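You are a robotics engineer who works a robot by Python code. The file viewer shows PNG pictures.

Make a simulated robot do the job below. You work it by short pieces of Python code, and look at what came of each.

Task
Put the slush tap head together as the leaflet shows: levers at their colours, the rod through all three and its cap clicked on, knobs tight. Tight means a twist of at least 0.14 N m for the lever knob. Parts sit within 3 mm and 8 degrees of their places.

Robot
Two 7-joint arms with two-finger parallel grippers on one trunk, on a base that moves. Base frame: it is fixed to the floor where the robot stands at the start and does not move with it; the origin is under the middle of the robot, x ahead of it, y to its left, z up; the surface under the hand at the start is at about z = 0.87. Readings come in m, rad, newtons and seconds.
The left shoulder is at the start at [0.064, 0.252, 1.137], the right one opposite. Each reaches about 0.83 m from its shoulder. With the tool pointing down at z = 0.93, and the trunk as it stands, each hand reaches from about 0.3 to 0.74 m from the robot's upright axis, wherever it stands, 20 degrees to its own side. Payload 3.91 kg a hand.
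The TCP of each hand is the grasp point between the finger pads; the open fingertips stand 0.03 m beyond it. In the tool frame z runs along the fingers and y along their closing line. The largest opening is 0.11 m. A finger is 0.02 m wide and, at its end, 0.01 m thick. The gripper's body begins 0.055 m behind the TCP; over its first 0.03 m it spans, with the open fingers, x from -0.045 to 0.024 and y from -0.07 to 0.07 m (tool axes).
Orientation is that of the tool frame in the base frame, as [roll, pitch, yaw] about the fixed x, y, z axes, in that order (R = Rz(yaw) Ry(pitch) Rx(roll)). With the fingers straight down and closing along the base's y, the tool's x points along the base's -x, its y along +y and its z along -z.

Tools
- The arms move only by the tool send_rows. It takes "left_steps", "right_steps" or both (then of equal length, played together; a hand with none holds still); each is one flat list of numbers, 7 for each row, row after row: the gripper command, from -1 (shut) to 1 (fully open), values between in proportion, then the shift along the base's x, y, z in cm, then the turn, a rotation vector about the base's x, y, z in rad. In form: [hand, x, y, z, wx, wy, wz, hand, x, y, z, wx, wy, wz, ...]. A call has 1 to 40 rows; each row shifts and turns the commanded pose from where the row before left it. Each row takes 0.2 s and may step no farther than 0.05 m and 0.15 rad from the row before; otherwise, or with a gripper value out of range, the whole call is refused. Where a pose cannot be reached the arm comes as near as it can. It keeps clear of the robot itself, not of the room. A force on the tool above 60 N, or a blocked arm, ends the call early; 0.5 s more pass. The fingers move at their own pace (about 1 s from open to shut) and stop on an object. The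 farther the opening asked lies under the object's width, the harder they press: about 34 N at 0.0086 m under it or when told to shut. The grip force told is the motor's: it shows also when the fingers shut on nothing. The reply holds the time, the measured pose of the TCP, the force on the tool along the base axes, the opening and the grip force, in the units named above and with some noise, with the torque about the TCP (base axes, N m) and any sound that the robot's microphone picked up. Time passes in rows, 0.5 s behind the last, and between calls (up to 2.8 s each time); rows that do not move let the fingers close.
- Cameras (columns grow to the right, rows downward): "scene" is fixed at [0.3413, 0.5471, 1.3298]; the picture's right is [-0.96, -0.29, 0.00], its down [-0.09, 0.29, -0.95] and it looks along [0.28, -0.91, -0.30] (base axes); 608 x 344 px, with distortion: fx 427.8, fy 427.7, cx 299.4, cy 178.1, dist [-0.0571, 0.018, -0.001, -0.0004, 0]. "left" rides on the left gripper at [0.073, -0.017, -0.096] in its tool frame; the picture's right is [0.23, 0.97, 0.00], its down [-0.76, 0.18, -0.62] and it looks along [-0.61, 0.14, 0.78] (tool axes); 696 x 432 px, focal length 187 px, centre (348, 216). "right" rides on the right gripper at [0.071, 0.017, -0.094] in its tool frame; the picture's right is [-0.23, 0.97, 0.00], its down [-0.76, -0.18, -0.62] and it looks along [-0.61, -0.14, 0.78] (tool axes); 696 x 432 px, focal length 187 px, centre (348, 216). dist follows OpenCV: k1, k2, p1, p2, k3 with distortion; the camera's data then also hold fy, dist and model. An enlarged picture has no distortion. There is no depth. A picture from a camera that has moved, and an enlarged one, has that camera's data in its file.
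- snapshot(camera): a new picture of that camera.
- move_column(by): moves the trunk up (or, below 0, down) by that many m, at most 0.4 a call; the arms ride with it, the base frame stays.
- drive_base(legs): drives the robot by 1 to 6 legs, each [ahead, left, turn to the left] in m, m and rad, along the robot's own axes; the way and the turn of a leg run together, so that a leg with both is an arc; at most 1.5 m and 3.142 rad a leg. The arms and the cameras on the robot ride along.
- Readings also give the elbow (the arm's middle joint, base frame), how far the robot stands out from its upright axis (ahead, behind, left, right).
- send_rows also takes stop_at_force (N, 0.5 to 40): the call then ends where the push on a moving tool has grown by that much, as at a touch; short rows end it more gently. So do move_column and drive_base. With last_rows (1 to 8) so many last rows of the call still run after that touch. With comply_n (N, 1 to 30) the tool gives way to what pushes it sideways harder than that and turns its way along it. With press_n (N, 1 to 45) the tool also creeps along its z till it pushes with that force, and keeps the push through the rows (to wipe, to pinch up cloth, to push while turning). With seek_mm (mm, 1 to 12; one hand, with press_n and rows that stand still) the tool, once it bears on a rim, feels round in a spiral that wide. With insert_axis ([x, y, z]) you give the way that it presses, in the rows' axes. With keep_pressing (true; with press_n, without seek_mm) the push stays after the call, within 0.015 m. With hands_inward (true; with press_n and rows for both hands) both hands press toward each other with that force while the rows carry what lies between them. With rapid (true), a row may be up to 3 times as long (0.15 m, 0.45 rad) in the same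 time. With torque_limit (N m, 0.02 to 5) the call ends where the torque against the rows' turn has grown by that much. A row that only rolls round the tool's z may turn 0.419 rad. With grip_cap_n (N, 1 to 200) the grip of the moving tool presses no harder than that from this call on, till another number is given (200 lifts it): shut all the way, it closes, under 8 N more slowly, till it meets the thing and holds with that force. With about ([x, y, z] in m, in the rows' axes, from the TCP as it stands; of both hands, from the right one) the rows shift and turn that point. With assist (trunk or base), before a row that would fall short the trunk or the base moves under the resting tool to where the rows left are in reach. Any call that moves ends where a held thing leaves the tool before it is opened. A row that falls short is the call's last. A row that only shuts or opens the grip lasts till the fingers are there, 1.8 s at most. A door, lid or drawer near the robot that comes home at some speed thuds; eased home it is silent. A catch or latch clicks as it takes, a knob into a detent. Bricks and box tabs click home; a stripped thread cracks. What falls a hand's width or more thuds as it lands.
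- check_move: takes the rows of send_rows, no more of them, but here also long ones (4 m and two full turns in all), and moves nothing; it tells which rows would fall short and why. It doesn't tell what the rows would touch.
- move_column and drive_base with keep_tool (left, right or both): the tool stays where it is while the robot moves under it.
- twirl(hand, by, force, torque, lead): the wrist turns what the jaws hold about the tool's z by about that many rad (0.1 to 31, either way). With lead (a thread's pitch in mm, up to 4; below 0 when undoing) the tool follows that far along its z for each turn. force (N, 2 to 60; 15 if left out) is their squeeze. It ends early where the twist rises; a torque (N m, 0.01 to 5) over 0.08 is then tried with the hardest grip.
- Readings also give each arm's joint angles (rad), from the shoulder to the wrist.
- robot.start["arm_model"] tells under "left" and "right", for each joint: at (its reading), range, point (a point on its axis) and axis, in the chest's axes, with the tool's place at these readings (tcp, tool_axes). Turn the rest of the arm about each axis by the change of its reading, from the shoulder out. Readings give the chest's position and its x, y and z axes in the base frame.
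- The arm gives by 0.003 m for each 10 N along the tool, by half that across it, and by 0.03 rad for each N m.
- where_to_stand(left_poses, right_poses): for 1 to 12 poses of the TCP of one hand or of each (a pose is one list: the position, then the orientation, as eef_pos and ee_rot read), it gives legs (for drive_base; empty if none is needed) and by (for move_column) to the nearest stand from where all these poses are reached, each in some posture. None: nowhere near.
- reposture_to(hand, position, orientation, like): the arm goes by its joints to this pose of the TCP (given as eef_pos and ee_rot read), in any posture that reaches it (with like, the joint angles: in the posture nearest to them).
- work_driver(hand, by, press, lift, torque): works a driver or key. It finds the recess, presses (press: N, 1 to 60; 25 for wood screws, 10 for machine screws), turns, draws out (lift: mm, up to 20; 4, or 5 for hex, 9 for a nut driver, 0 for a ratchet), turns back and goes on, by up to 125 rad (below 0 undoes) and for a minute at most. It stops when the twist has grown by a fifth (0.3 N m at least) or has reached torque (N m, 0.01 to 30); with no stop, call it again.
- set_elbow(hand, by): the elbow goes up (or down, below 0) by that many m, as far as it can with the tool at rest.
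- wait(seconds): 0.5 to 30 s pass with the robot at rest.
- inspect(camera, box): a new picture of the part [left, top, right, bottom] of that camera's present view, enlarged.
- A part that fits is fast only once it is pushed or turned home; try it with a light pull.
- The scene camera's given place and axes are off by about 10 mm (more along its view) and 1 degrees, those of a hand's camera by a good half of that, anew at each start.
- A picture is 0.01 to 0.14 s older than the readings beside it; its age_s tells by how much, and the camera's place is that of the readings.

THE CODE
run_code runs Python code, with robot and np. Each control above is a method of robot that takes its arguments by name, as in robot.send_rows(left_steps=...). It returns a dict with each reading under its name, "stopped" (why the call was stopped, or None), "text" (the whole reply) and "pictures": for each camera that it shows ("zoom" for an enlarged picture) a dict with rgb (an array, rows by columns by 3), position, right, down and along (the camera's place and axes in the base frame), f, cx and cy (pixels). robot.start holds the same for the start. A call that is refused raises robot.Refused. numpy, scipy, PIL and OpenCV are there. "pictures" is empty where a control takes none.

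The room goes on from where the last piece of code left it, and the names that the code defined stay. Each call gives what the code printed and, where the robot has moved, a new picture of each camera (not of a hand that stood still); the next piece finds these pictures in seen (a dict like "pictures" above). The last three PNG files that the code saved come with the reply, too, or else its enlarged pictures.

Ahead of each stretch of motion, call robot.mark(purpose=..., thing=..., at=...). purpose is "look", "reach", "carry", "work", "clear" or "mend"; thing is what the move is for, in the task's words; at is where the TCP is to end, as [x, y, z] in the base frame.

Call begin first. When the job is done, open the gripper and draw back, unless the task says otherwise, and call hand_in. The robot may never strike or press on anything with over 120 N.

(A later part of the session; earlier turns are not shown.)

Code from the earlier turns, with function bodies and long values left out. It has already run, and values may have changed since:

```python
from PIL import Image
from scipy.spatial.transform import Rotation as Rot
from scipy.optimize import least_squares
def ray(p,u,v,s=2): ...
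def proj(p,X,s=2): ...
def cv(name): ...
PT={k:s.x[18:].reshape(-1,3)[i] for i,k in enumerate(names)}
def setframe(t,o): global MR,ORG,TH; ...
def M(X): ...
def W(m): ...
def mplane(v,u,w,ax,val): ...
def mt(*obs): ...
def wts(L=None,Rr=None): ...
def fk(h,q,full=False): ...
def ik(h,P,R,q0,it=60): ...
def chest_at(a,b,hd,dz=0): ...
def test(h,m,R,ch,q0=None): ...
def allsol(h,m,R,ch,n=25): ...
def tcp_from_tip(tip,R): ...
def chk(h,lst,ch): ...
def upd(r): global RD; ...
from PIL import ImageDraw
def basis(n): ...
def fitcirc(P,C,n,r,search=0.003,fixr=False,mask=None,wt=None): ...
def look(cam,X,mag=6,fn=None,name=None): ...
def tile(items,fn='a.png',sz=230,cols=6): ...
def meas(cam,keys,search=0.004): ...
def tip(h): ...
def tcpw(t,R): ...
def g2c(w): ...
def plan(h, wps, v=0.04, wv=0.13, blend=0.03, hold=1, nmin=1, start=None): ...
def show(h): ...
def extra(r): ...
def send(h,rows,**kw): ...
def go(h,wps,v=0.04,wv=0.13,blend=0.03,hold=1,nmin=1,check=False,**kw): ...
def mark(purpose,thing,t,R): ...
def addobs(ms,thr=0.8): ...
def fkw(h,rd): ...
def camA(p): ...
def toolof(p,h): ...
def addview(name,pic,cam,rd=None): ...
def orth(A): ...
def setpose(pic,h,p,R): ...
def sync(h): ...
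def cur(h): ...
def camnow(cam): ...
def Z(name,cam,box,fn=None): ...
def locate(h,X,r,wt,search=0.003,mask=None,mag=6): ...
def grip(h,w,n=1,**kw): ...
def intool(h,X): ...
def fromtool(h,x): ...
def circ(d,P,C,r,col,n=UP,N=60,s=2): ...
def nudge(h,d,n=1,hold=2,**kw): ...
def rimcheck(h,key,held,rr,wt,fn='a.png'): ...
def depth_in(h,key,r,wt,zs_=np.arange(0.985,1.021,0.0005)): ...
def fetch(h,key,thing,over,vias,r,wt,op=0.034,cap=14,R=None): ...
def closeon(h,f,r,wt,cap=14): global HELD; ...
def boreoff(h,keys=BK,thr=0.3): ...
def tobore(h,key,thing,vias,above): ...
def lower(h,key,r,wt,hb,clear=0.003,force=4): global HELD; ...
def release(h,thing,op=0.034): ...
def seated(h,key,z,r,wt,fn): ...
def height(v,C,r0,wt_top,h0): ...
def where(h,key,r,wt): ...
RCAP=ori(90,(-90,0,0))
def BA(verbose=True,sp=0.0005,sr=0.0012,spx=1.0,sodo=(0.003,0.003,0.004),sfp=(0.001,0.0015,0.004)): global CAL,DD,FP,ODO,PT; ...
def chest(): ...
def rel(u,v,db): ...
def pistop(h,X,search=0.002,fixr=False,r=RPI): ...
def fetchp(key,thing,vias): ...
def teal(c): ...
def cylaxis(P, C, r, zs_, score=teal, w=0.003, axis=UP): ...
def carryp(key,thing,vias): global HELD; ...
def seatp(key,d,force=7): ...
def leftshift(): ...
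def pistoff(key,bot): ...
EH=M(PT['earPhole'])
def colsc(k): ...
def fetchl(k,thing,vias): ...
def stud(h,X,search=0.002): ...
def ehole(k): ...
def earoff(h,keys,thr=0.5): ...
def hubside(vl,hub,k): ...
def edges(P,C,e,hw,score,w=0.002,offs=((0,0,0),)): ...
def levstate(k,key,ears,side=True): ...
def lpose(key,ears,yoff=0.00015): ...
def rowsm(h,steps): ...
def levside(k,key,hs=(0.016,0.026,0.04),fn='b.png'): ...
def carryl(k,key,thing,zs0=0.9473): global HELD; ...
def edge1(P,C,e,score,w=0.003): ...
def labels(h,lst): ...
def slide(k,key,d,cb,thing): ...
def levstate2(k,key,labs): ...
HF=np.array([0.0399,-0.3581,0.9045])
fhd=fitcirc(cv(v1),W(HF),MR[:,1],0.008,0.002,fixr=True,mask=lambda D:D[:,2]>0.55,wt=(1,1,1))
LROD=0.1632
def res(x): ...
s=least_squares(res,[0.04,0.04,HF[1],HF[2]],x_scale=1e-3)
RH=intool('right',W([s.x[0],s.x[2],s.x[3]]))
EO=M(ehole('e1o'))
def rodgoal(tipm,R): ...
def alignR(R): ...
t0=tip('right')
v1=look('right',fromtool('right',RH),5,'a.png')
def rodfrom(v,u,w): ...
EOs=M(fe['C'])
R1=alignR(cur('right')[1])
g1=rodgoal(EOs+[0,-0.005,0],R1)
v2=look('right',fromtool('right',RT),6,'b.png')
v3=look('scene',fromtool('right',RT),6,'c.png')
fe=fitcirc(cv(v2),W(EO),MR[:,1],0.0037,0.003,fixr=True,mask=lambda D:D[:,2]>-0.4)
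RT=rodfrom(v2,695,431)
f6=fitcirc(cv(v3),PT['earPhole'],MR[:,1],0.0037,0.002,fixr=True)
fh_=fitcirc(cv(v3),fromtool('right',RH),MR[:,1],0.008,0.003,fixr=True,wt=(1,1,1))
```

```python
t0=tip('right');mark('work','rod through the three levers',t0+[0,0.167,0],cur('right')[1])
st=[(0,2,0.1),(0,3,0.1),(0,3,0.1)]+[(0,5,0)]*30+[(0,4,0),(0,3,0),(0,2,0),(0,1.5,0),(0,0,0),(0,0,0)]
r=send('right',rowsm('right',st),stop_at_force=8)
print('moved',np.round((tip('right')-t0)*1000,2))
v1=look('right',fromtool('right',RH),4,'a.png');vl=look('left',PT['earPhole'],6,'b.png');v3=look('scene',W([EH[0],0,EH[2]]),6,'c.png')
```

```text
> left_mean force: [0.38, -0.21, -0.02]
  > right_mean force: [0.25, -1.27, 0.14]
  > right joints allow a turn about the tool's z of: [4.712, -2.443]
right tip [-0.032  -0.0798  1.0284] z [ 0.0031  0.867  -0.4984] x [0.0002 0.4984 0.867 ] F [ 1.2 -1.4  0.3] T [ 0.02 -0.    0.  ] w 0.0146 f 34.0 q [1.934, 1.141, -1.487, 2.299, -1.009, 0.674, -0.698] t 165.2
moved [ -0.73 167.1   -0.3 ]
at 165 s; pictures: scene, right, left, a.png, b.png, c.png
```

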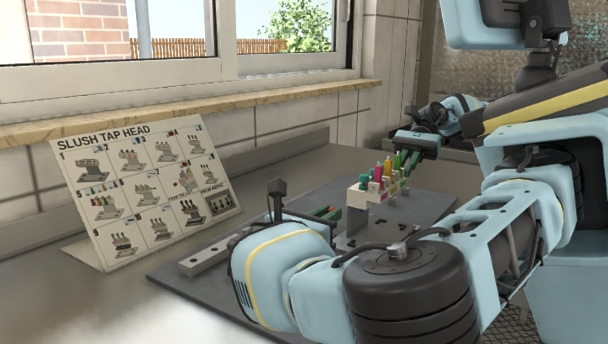

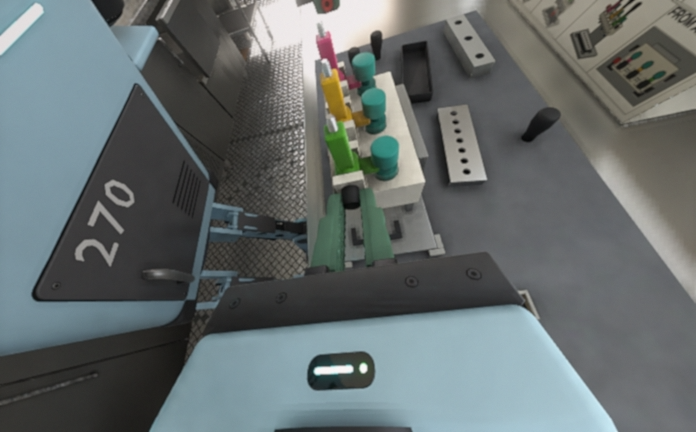

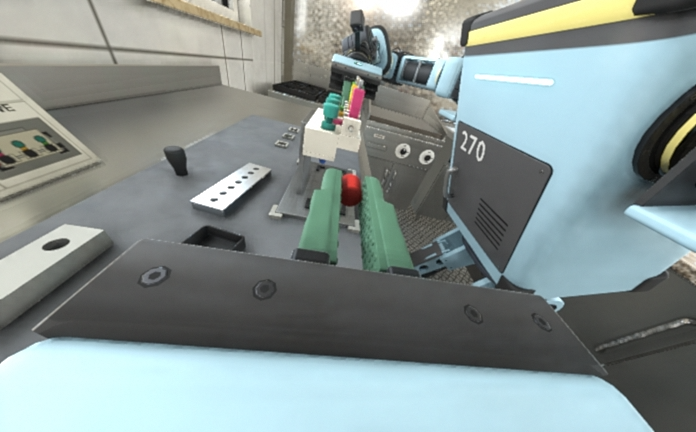

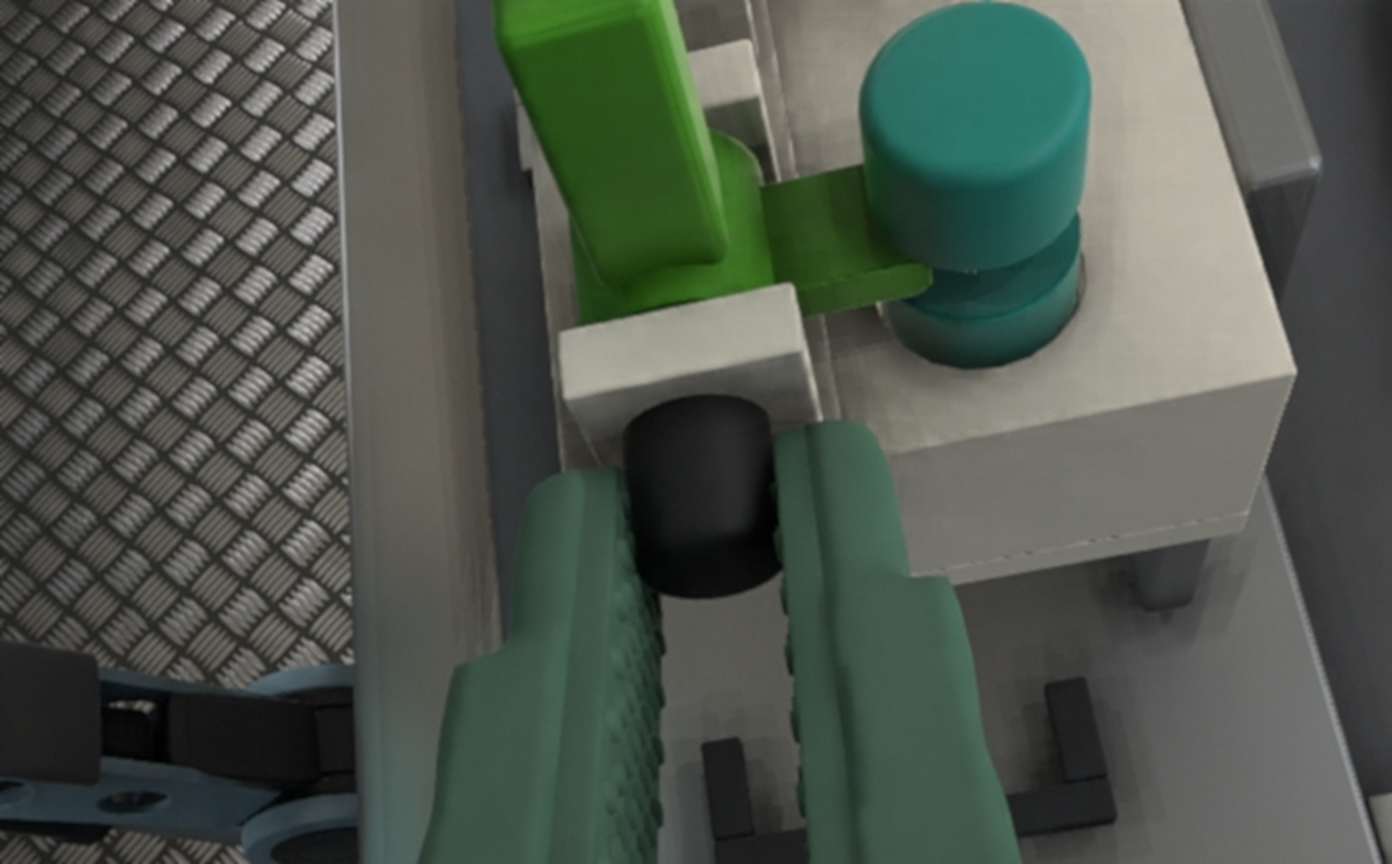

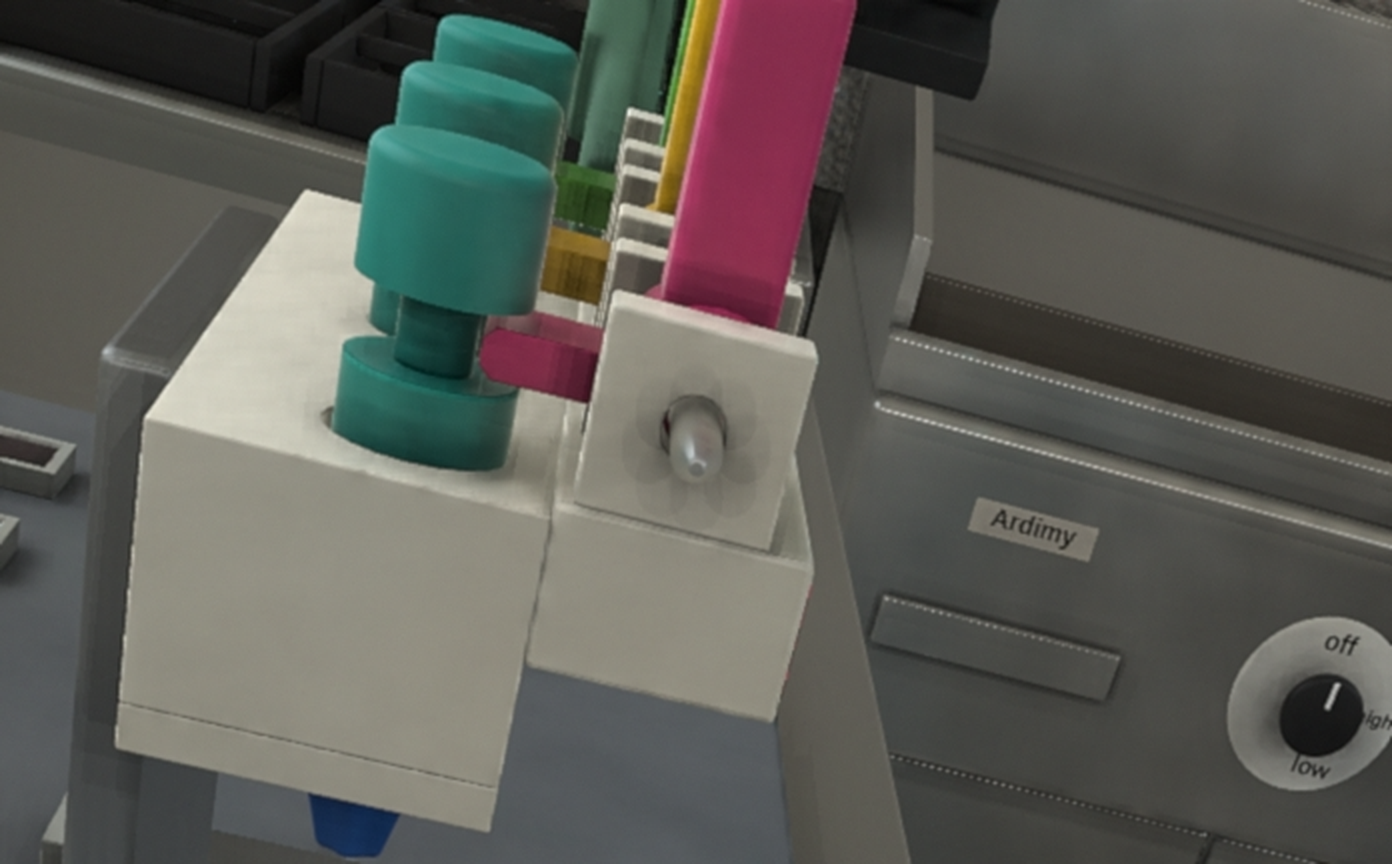

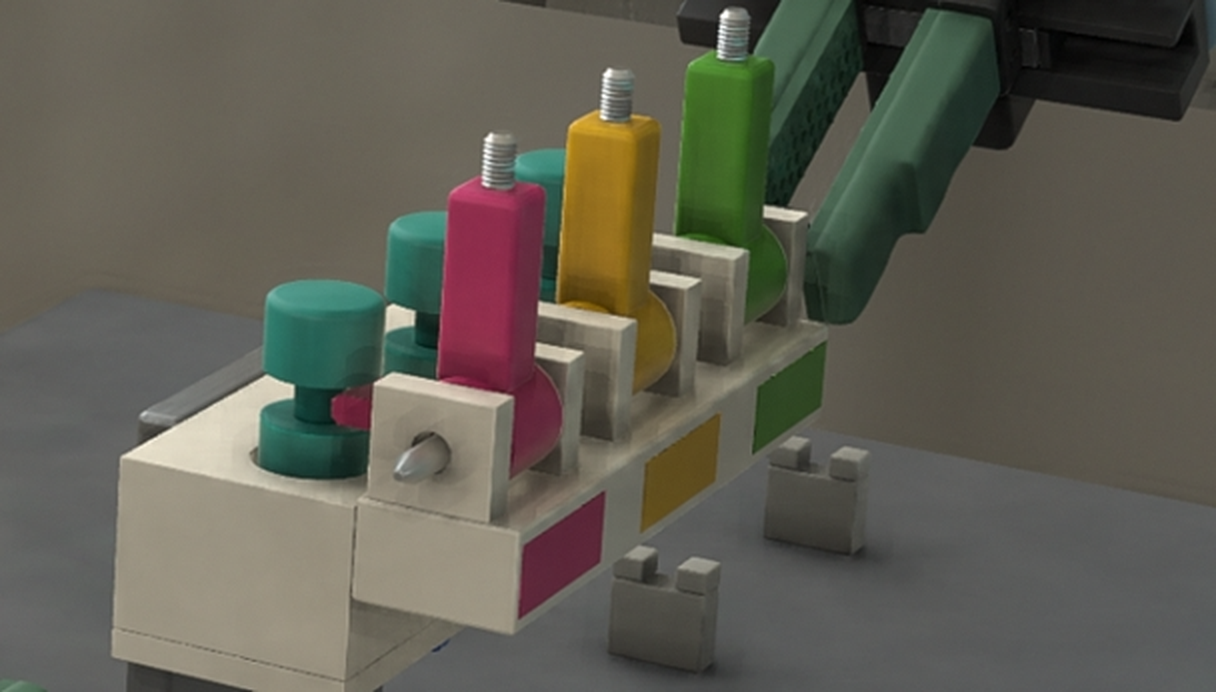

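```python
import inspect as _i
print(tip('left'),tip('right'))
```

```text
[-0.0291  0.2397  1.0355] [-0.032  -0.0798  1.0284]
at 165 s; pictures: none, as the robot has not moved
```

```python
RTIP=W([-0.0325,0.091,1.034])
capX=fromtool('left',[-0.0003,0,0.0327])
v1=look('left',(capX+RTIP)/2,3,'c1.png')
v2=look('scene',RTIP,6,'c2.png')
v3=look('scene',capX,6,'c3.png')
print(v1,v2,v3)
```

```text
v257 v258 v259
at 165 s; pictures: c1.png, c2.png, c3.png
```

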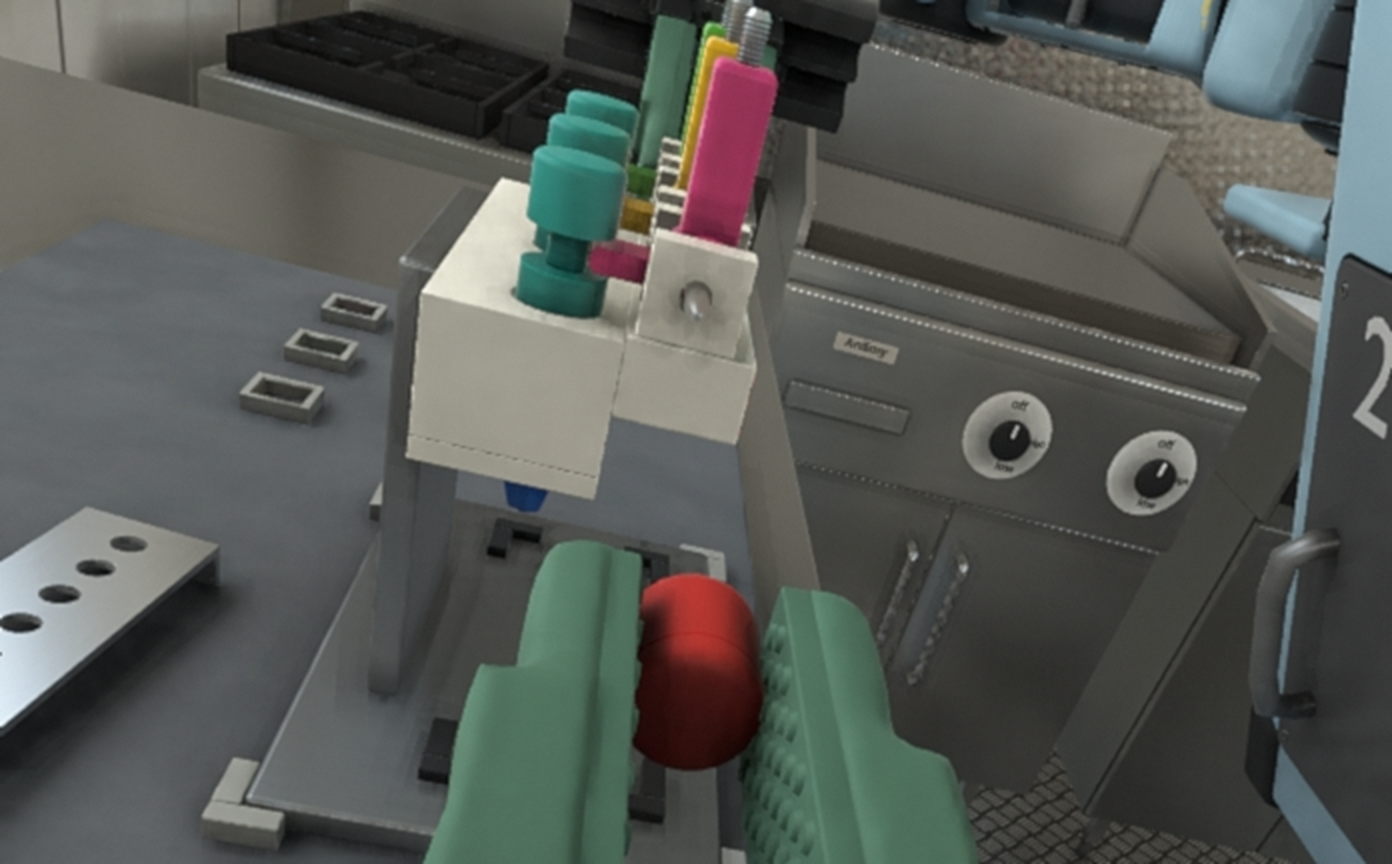

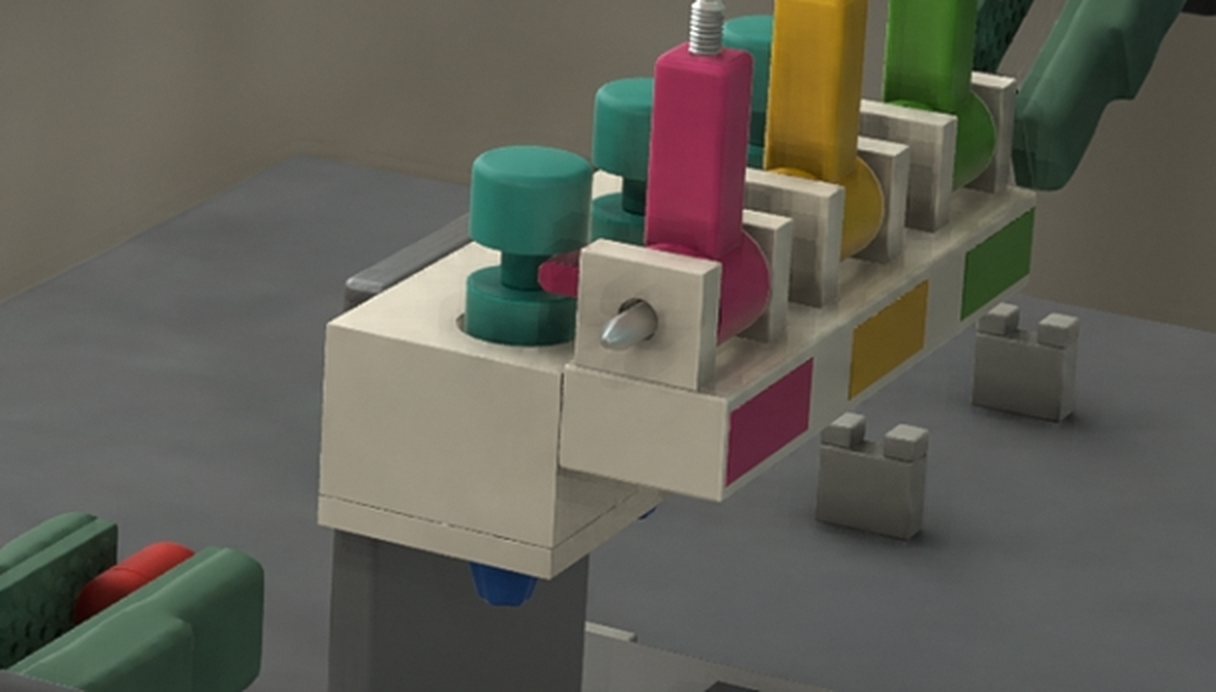

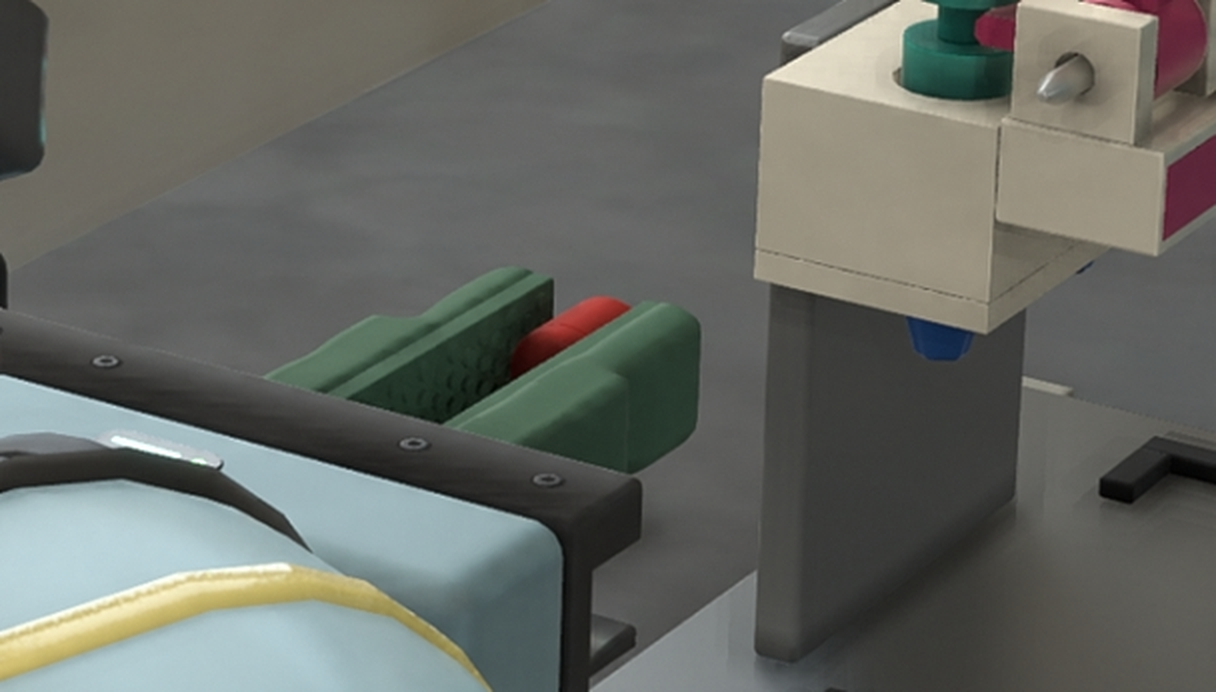

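```python
v4=look('left',RTIP,10,'c1.png')
v5=look('left',capX,6)
P=cv(v5)
p,R=cur('left')
print('tool R in mat',MR.T@R)
im=Image.fromarray(P['rgb']).resize((P['rgb'].shape[1]*2,P['rgb'].shape[0]*2),Image.LANCZOS);d=ImageDraw.Draw(im)
circ(d,P,capX,0.008,(255,255,0),R[:,2]);circ(d,P,capX-0.018*R[:,2],0.008,(0,255,255),R[:,2]);im.save('c2.png')
P=cv(v3)
im=Image.fromarray(P['rgb']).resize((P['rgb'].shape[1]*2,P['rgb'].shape[0]*2),Image.LANCZOS);d=ImageDraw.Draw(im)
circ(d,P,capX,0.008,(255,255,0),R[:,2],N=40);circ(d,P,capX-0.018*R[:,2],0.008,(0,255,255),R[:,2],N=40)
circ(d,P,EH if abs(EH[2]-1.0345)<1e-2 and EH[0]>0.2 else W(EH),0.004,(0,255,0),MR[:,1],N=20)
im.save('c3.png');print(EH,v4,v5)
```

```text
tool R in mat [[ 0.0023 -1.      0.0021]
 [-0.0014 -0.0022 -1.    ]
 [ 1.      0.0023 -0.0014]]
[-0.0319  0.0759  1.0345] v260 v261
at 165 s; pictures: c1.png, c2.png, c3.png
```

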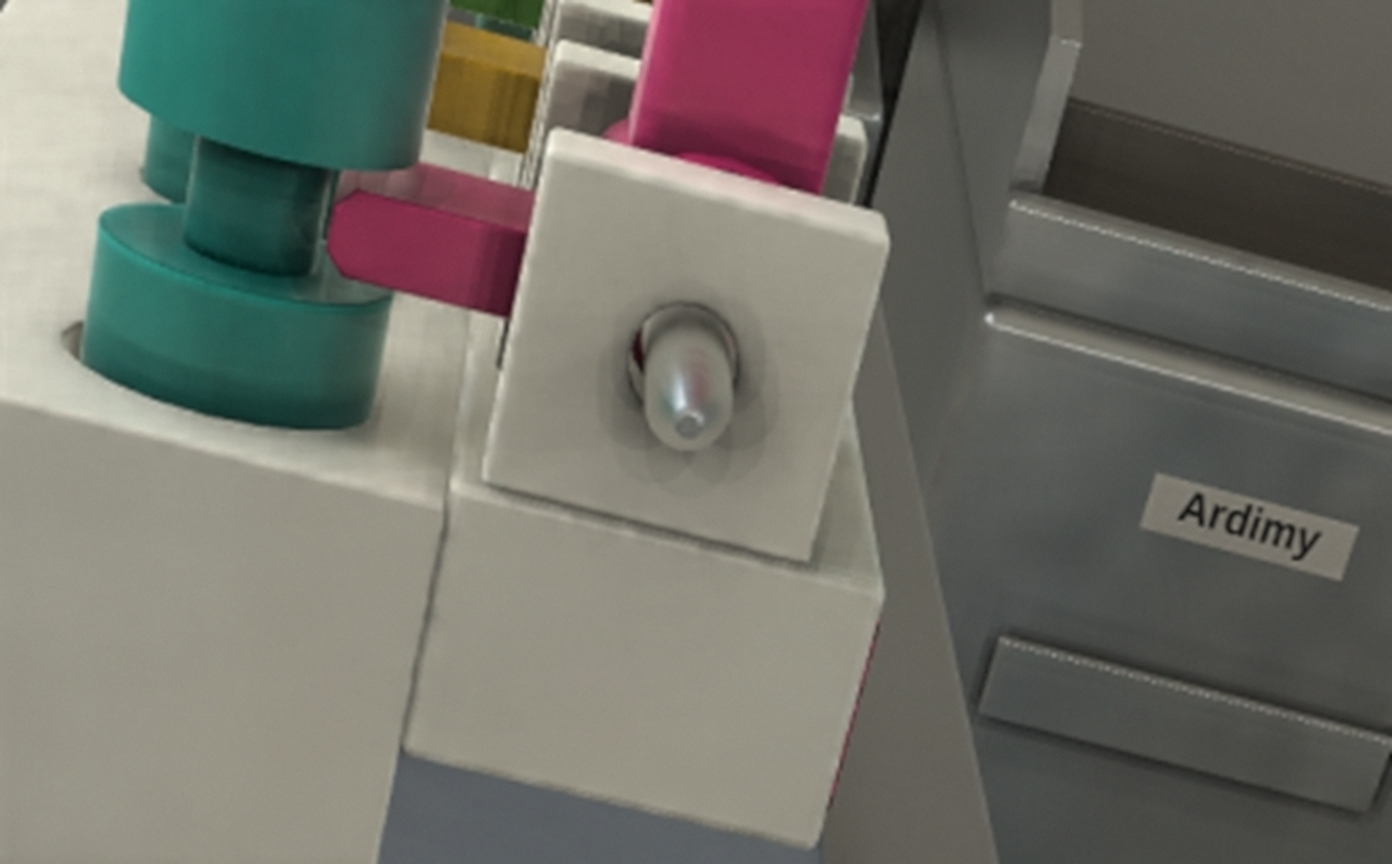

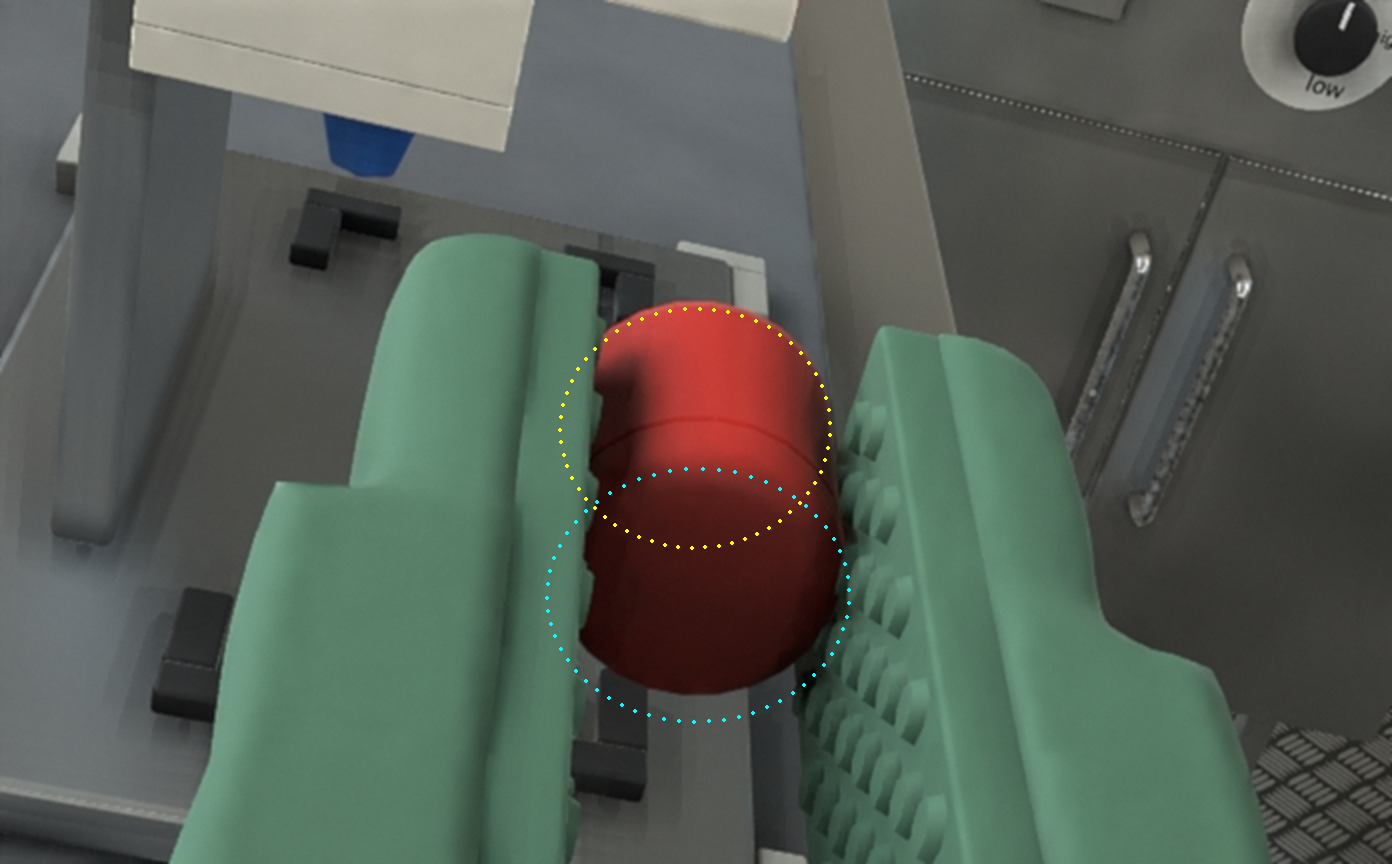

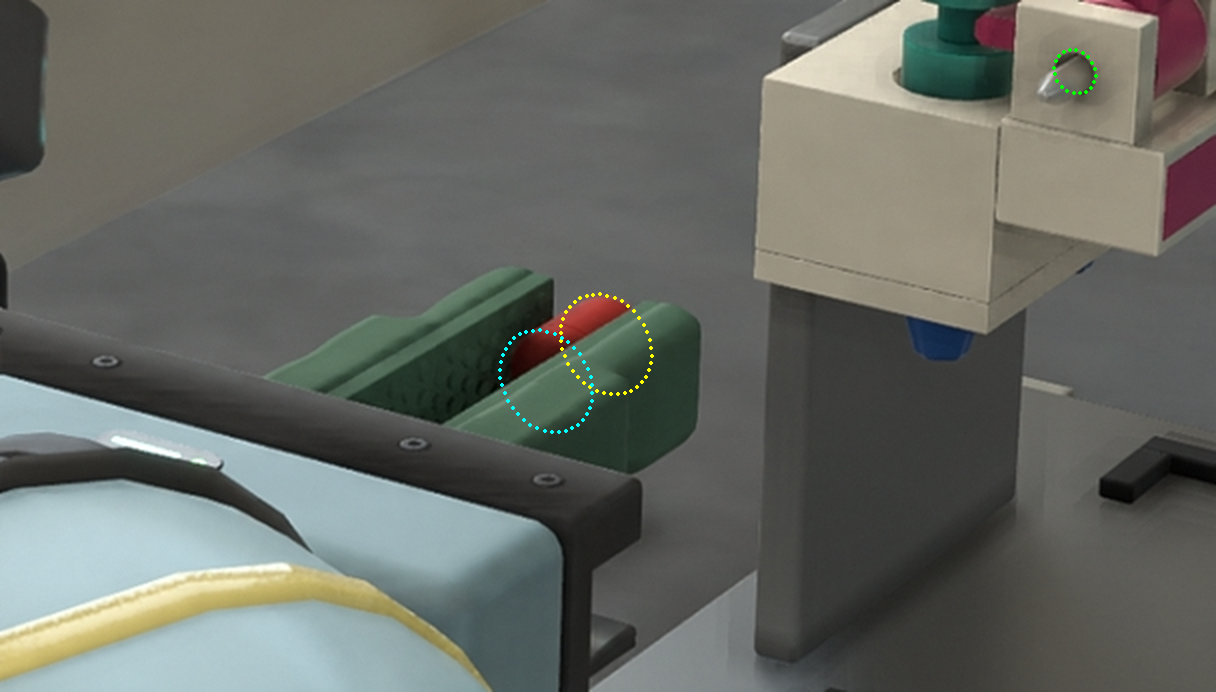

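```python
print(mt((v4,689,424),(v2,608,339)))
print('ear hole',mplane(v4,683,356,1,0.0759), 'tip if b=.091',mplane(v4,689,424,1,0.091))
# cap mouth arc, left cam, for several depths
P=cv(v5);p,R=cur('left')
for dz in (0.031,0.0327,0.034,0.0355):
    C=fromtool('left',[0,0,dz])
    f=fitcirc(P,C,R[:,2],0.008,0.002,fixr=True,mask=lambda D:(D@R[:,0])>0.65,wt=(-1,0.7,0.7))
    f2=fitcirc(cv(v3),C,R[:,2],0.008,0.002,fixr=True,mask=lambda D:((D@R[:,0])>0.8)&((D@R[:,1])>-0.05),wt=(-1,0.7,0.7))
    print(dz,intool('left',f['C']),f['inl'], None if f2 is None else (intool('left',f2['C']),f2['inl']))
v6=look('scene',capX,18,'c1.png')
v7=look('scene',RTIP,18,'c2.png')
print(v6,v7)
```

```text
(array([-0.032 ,  0.0883,  1.0339]), [0.1, 0.1])
ear hole [-0.0315  0.0759  1.0349] tip if b=.091 [-0.0319  0.091   1.0344]
0.031 [ 0.0009 -0.0004  0.031 ] 0.275 (array([0.0002, 0.002 , 0.031 ]), np.float64(0.075))
0.0327 [ 0.0001 -0.0002  0.0327] 0.275 (array([-0.0006,  0.0012,  0.0327]), np.float64(0.08333333333333333))
0.034 [-0.0005 -0.      0.034 ] 0.275 (array([-0.0012,  0.0003,  0.034 ]), np.float64(0.075))
0.0355 [-0.0012  0.0002  0.0355] 0.275 (array([-0.0018, -0.0005,  0.0355]), np.float64(0.075))
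v262 v263
at 165 s; pictures: c1.png, c2.png
```

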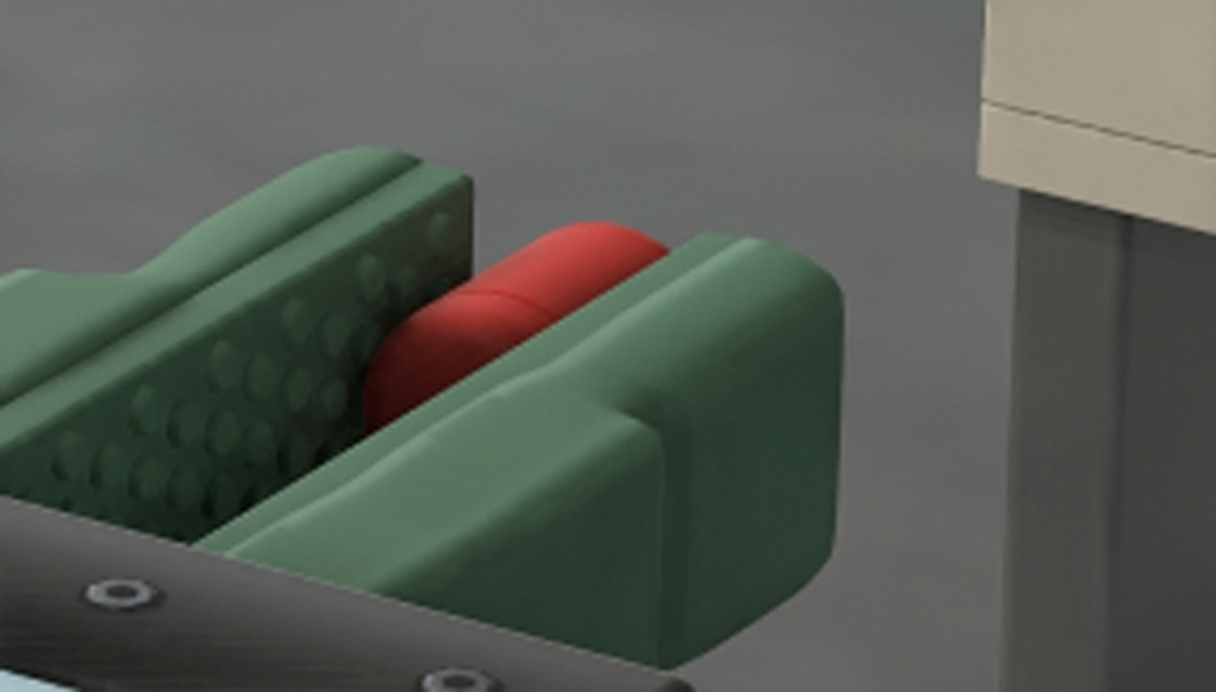

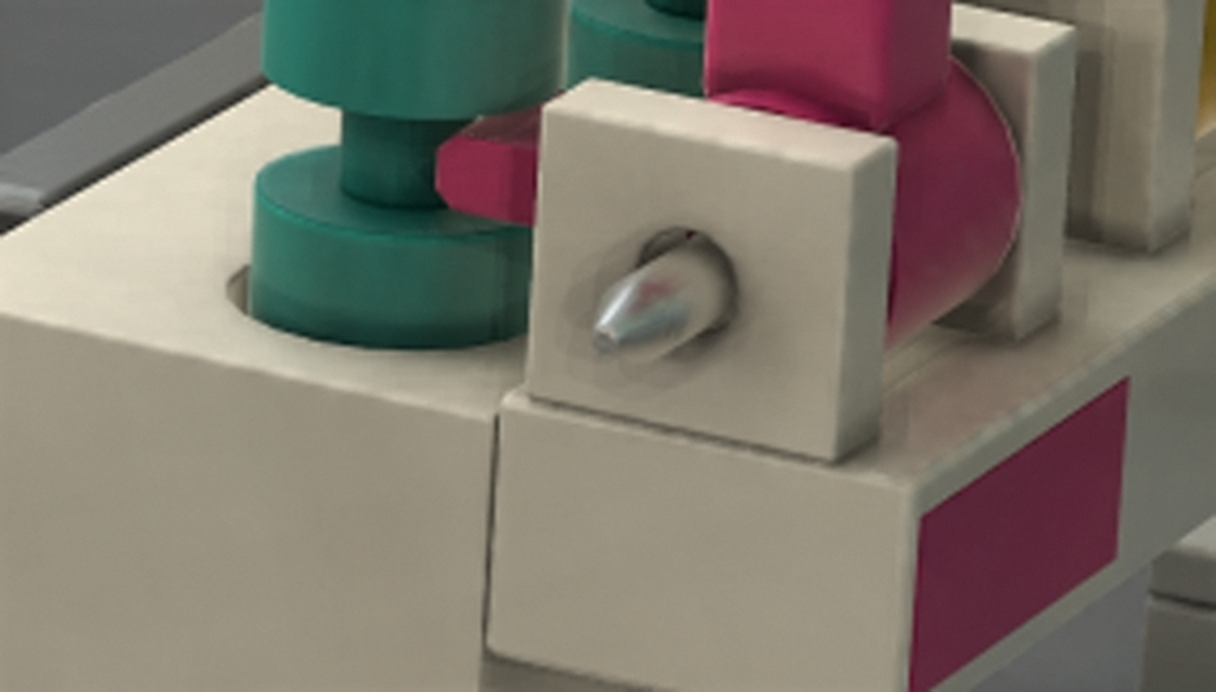

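```python
CAPH=np.array([-0.0007,0,0.034])
RT0=np.array([-0.032,0.0883,1.0339])
tg=RT0+[0,0.004+0.006,0.0007]
mark('carry','cap',tg,RCAP)
go('left',[(tg+[0,0.03,0],RCAP),(tg,RCAP)],v=0.025,hold=2)
print('mouth',M(fromtool('left',CAPH)))
va=look('left',W(RT0),6,'c1.png');vb=look('scene',W(RT0),12,'c2.png');print(va,vb)
```

```text
> left_mean force: [-0.14, 0.2, 0.08]
  > right_mean force: [0.08, -1.7, -0.16]
  > left joints allow a turn about the tool's z of: [2.094, -5.411]
left tip [-0.0319  0.0981  1.0344] z [ 0.0036 -1.     -0.0017] x [ 0.0022 -0.0017  1.    ] F [ 0.5 -0.2 -1. ] T [-0.01  0.03  0.02] w 0.0146 f 34.2 q [1.77, 1.237, -1.609, 2.231, 0.023, 0.578, -1.897] t 167.5
mouth [-0.0319  0.0941  1.0337]
v264 v265
at 168 s; pictures: scene, left, c1.png, c2.png
```

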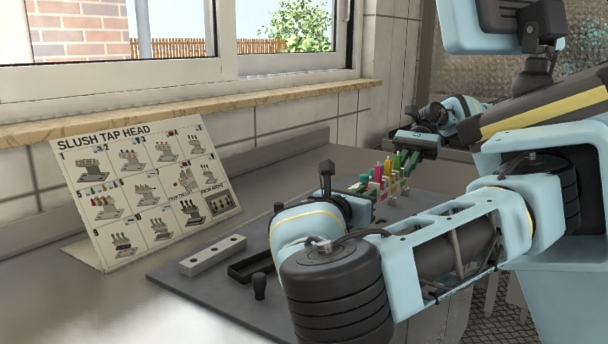

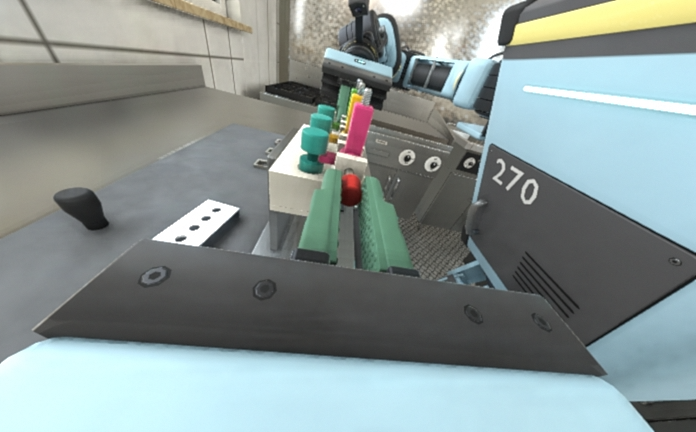

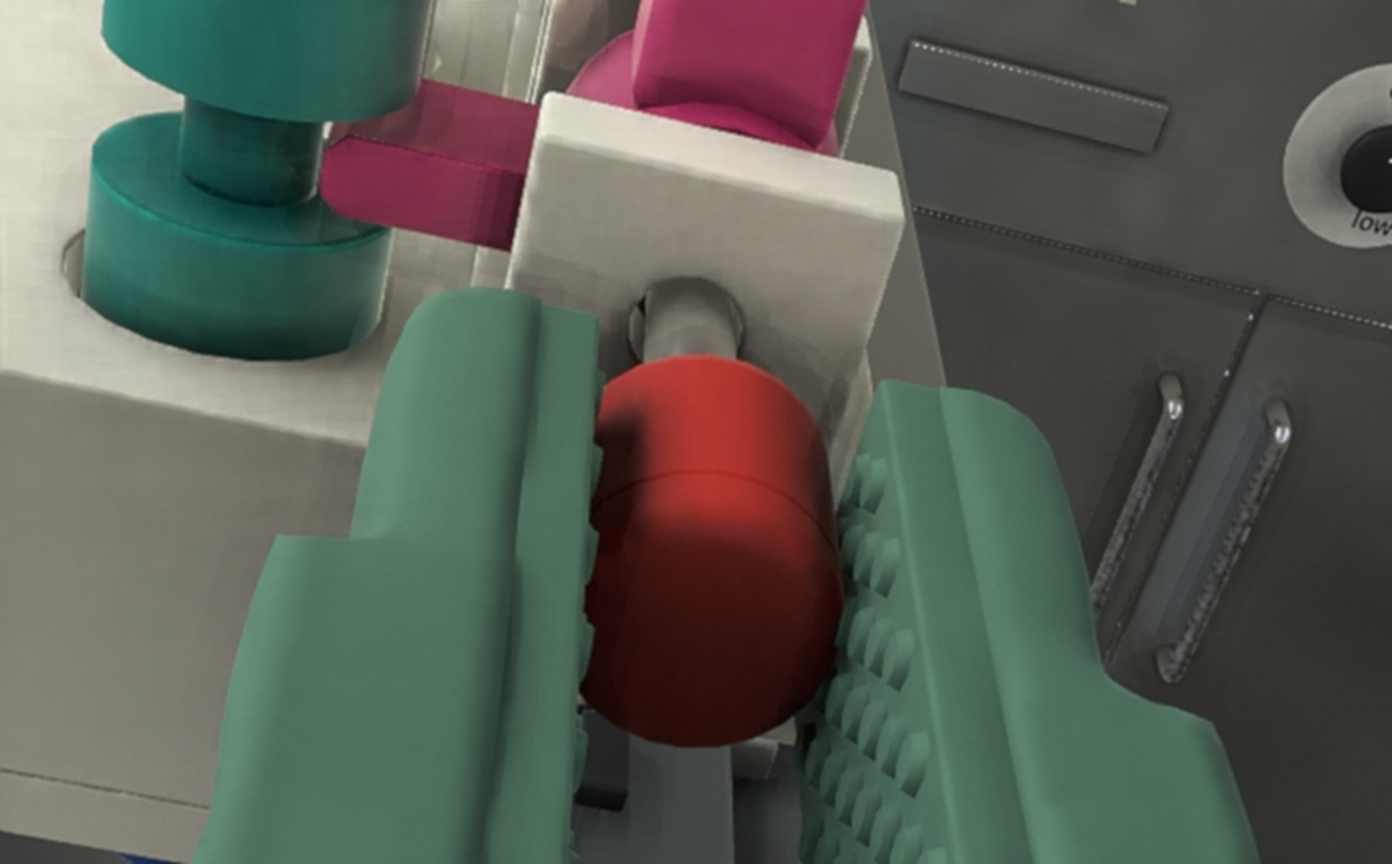

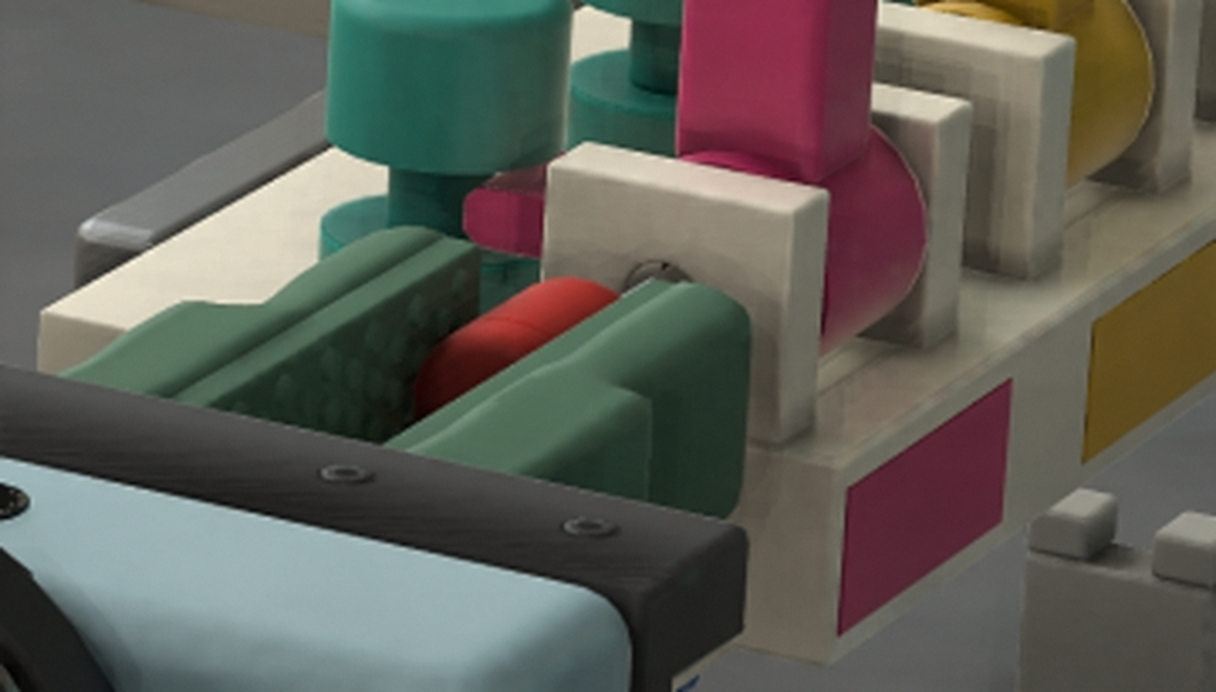

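```python
mark('work','cap',[-0.032,0.0805,1.0345],RCAP)
r=send('left',rowsm('left',[(0,-2,0)]*4+[(0,-1.5,0)]*6+[(0,0,0)]*2),stop_at_force=8)
print(r['stopped']);show('right');print('mouth',M(fromtool('left',CAPH)))
va=look('left',W(RT0),6,'c1.png')
```

```text
> left_mean force: [0.03, 0.19, -0.14]
  > right_mean force: [0.59, -1.83, -0.02]
  > left joints allow a turn about the tool's z of: [2.094, -5.585]
left tip [-0.0327  0.082   1.0348] z [ 0.0031 -1.     -0.0006] x [ 0.0011 -0.0006  1.    ] F [-0.5 -0.4 -0.4] T [ 0.01  0.   -0.02] w 0.0146 f 33.9 q [1.761, 1.194, -1.6, 2.238, 0.021, 0.524, -1.895] t 170.1
None
right tip [-0.032  -0.0797  1.0284] z [ 0.0032  0.8669 -0.4984] x [0.0002 0.4984 0.8669] F [ 0.1 -1.5 -0.3] T [-0.02 -0.01  0.  ] w 0.0146 f 33.3 q [1.96, 1.145, -1.47, 2.306, -1.004, 0.686, -0.677] t 170.1
mouth [-0.0327  0.078   1.0341]
at 170 s; pictures: scene, left, c1.png
```

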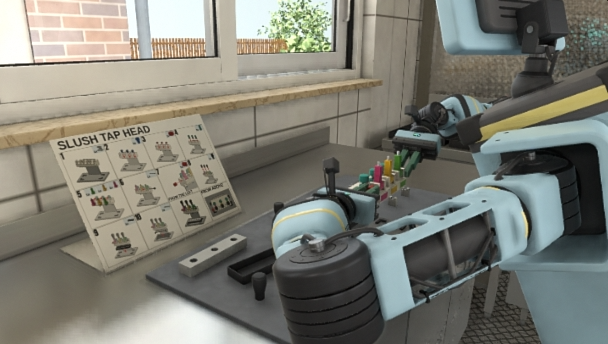

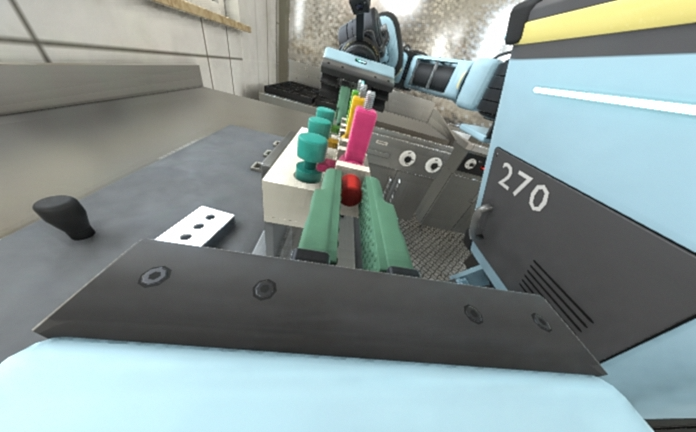

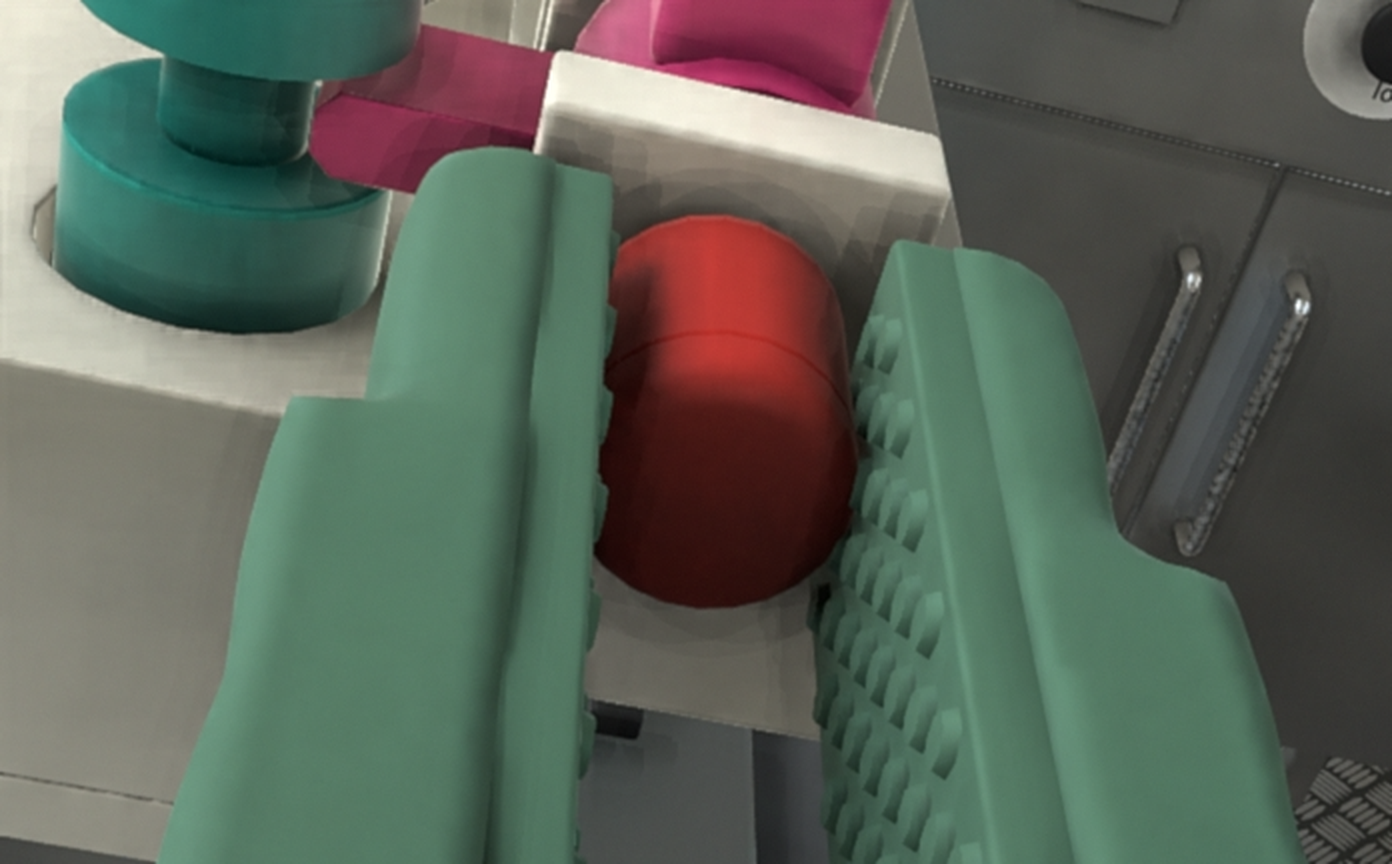

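```python
def both(L,Rr,**kw):
    r=upd(robot.send_rows(left_steps=[float(x) for x in np.array(L).ravel()],right_steps=[float(x) for x in np.array(Rr).ravel()],**kw));extra(r);print('stopped',r['stopped']);show('left');show('right');return r
mark('work','cap',[-0.032,0.080,1.0345],RCAP)
r=both(rowsm('left',[(0,-1,0)]*5+[(0,0,0)]*2),rowsm('right',[(0,0.6,0)]*5+[(0,0,0)]*2),stop_at_force=18)
print('mouth',M(fromtool('left',CAPH)))
va=look('left',W(RT0),6,'c1.png');vb=look('right',W([-0.032,-0.075,1.034]),6,'c2.png')
```

```text
> left_mean force: [2.46, 10.19, 0.09]
  > right_mean force: [-2.72, -9.99, -0.12]
  > left joints allow a turn about the tool's z of: [2.094, -5.585]
  > right joints allow a turn about the tool's z of: [4.712, -2.443]
  > heard: snap
stopped None
left tip [-0.0309  0.0805  1.0353] z [ 0.0027 -1.     -0.0021] x [ 0.0018 -0.0021  1.    ] F [-1.3 10.2 -0.7] T [-0.03  0.02 -0.07] w 0.0146 f 33.9 q [1.761, 1.189, -1.599, 2.238, 0.019, 0.52, -1.892] t 171.7
right tip [-0.0318 -0.0795  1.0285] z [ 0.0041  0.8652 -0.5014] x [0.0017 0.5014 0.8652] F [  0.7 -11.1  -0.1] T [-0.06 -0.03 -0.06] w 0.0146 f 34.3 q [1.962, 1.143, -1.468, 2.304, -1.007, 0.688, -0.672] t 171.7
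mouth [-0.0309  0.0765  1.0346]
at 172 s; pictures: scene, left, c1.png, c2.png
```

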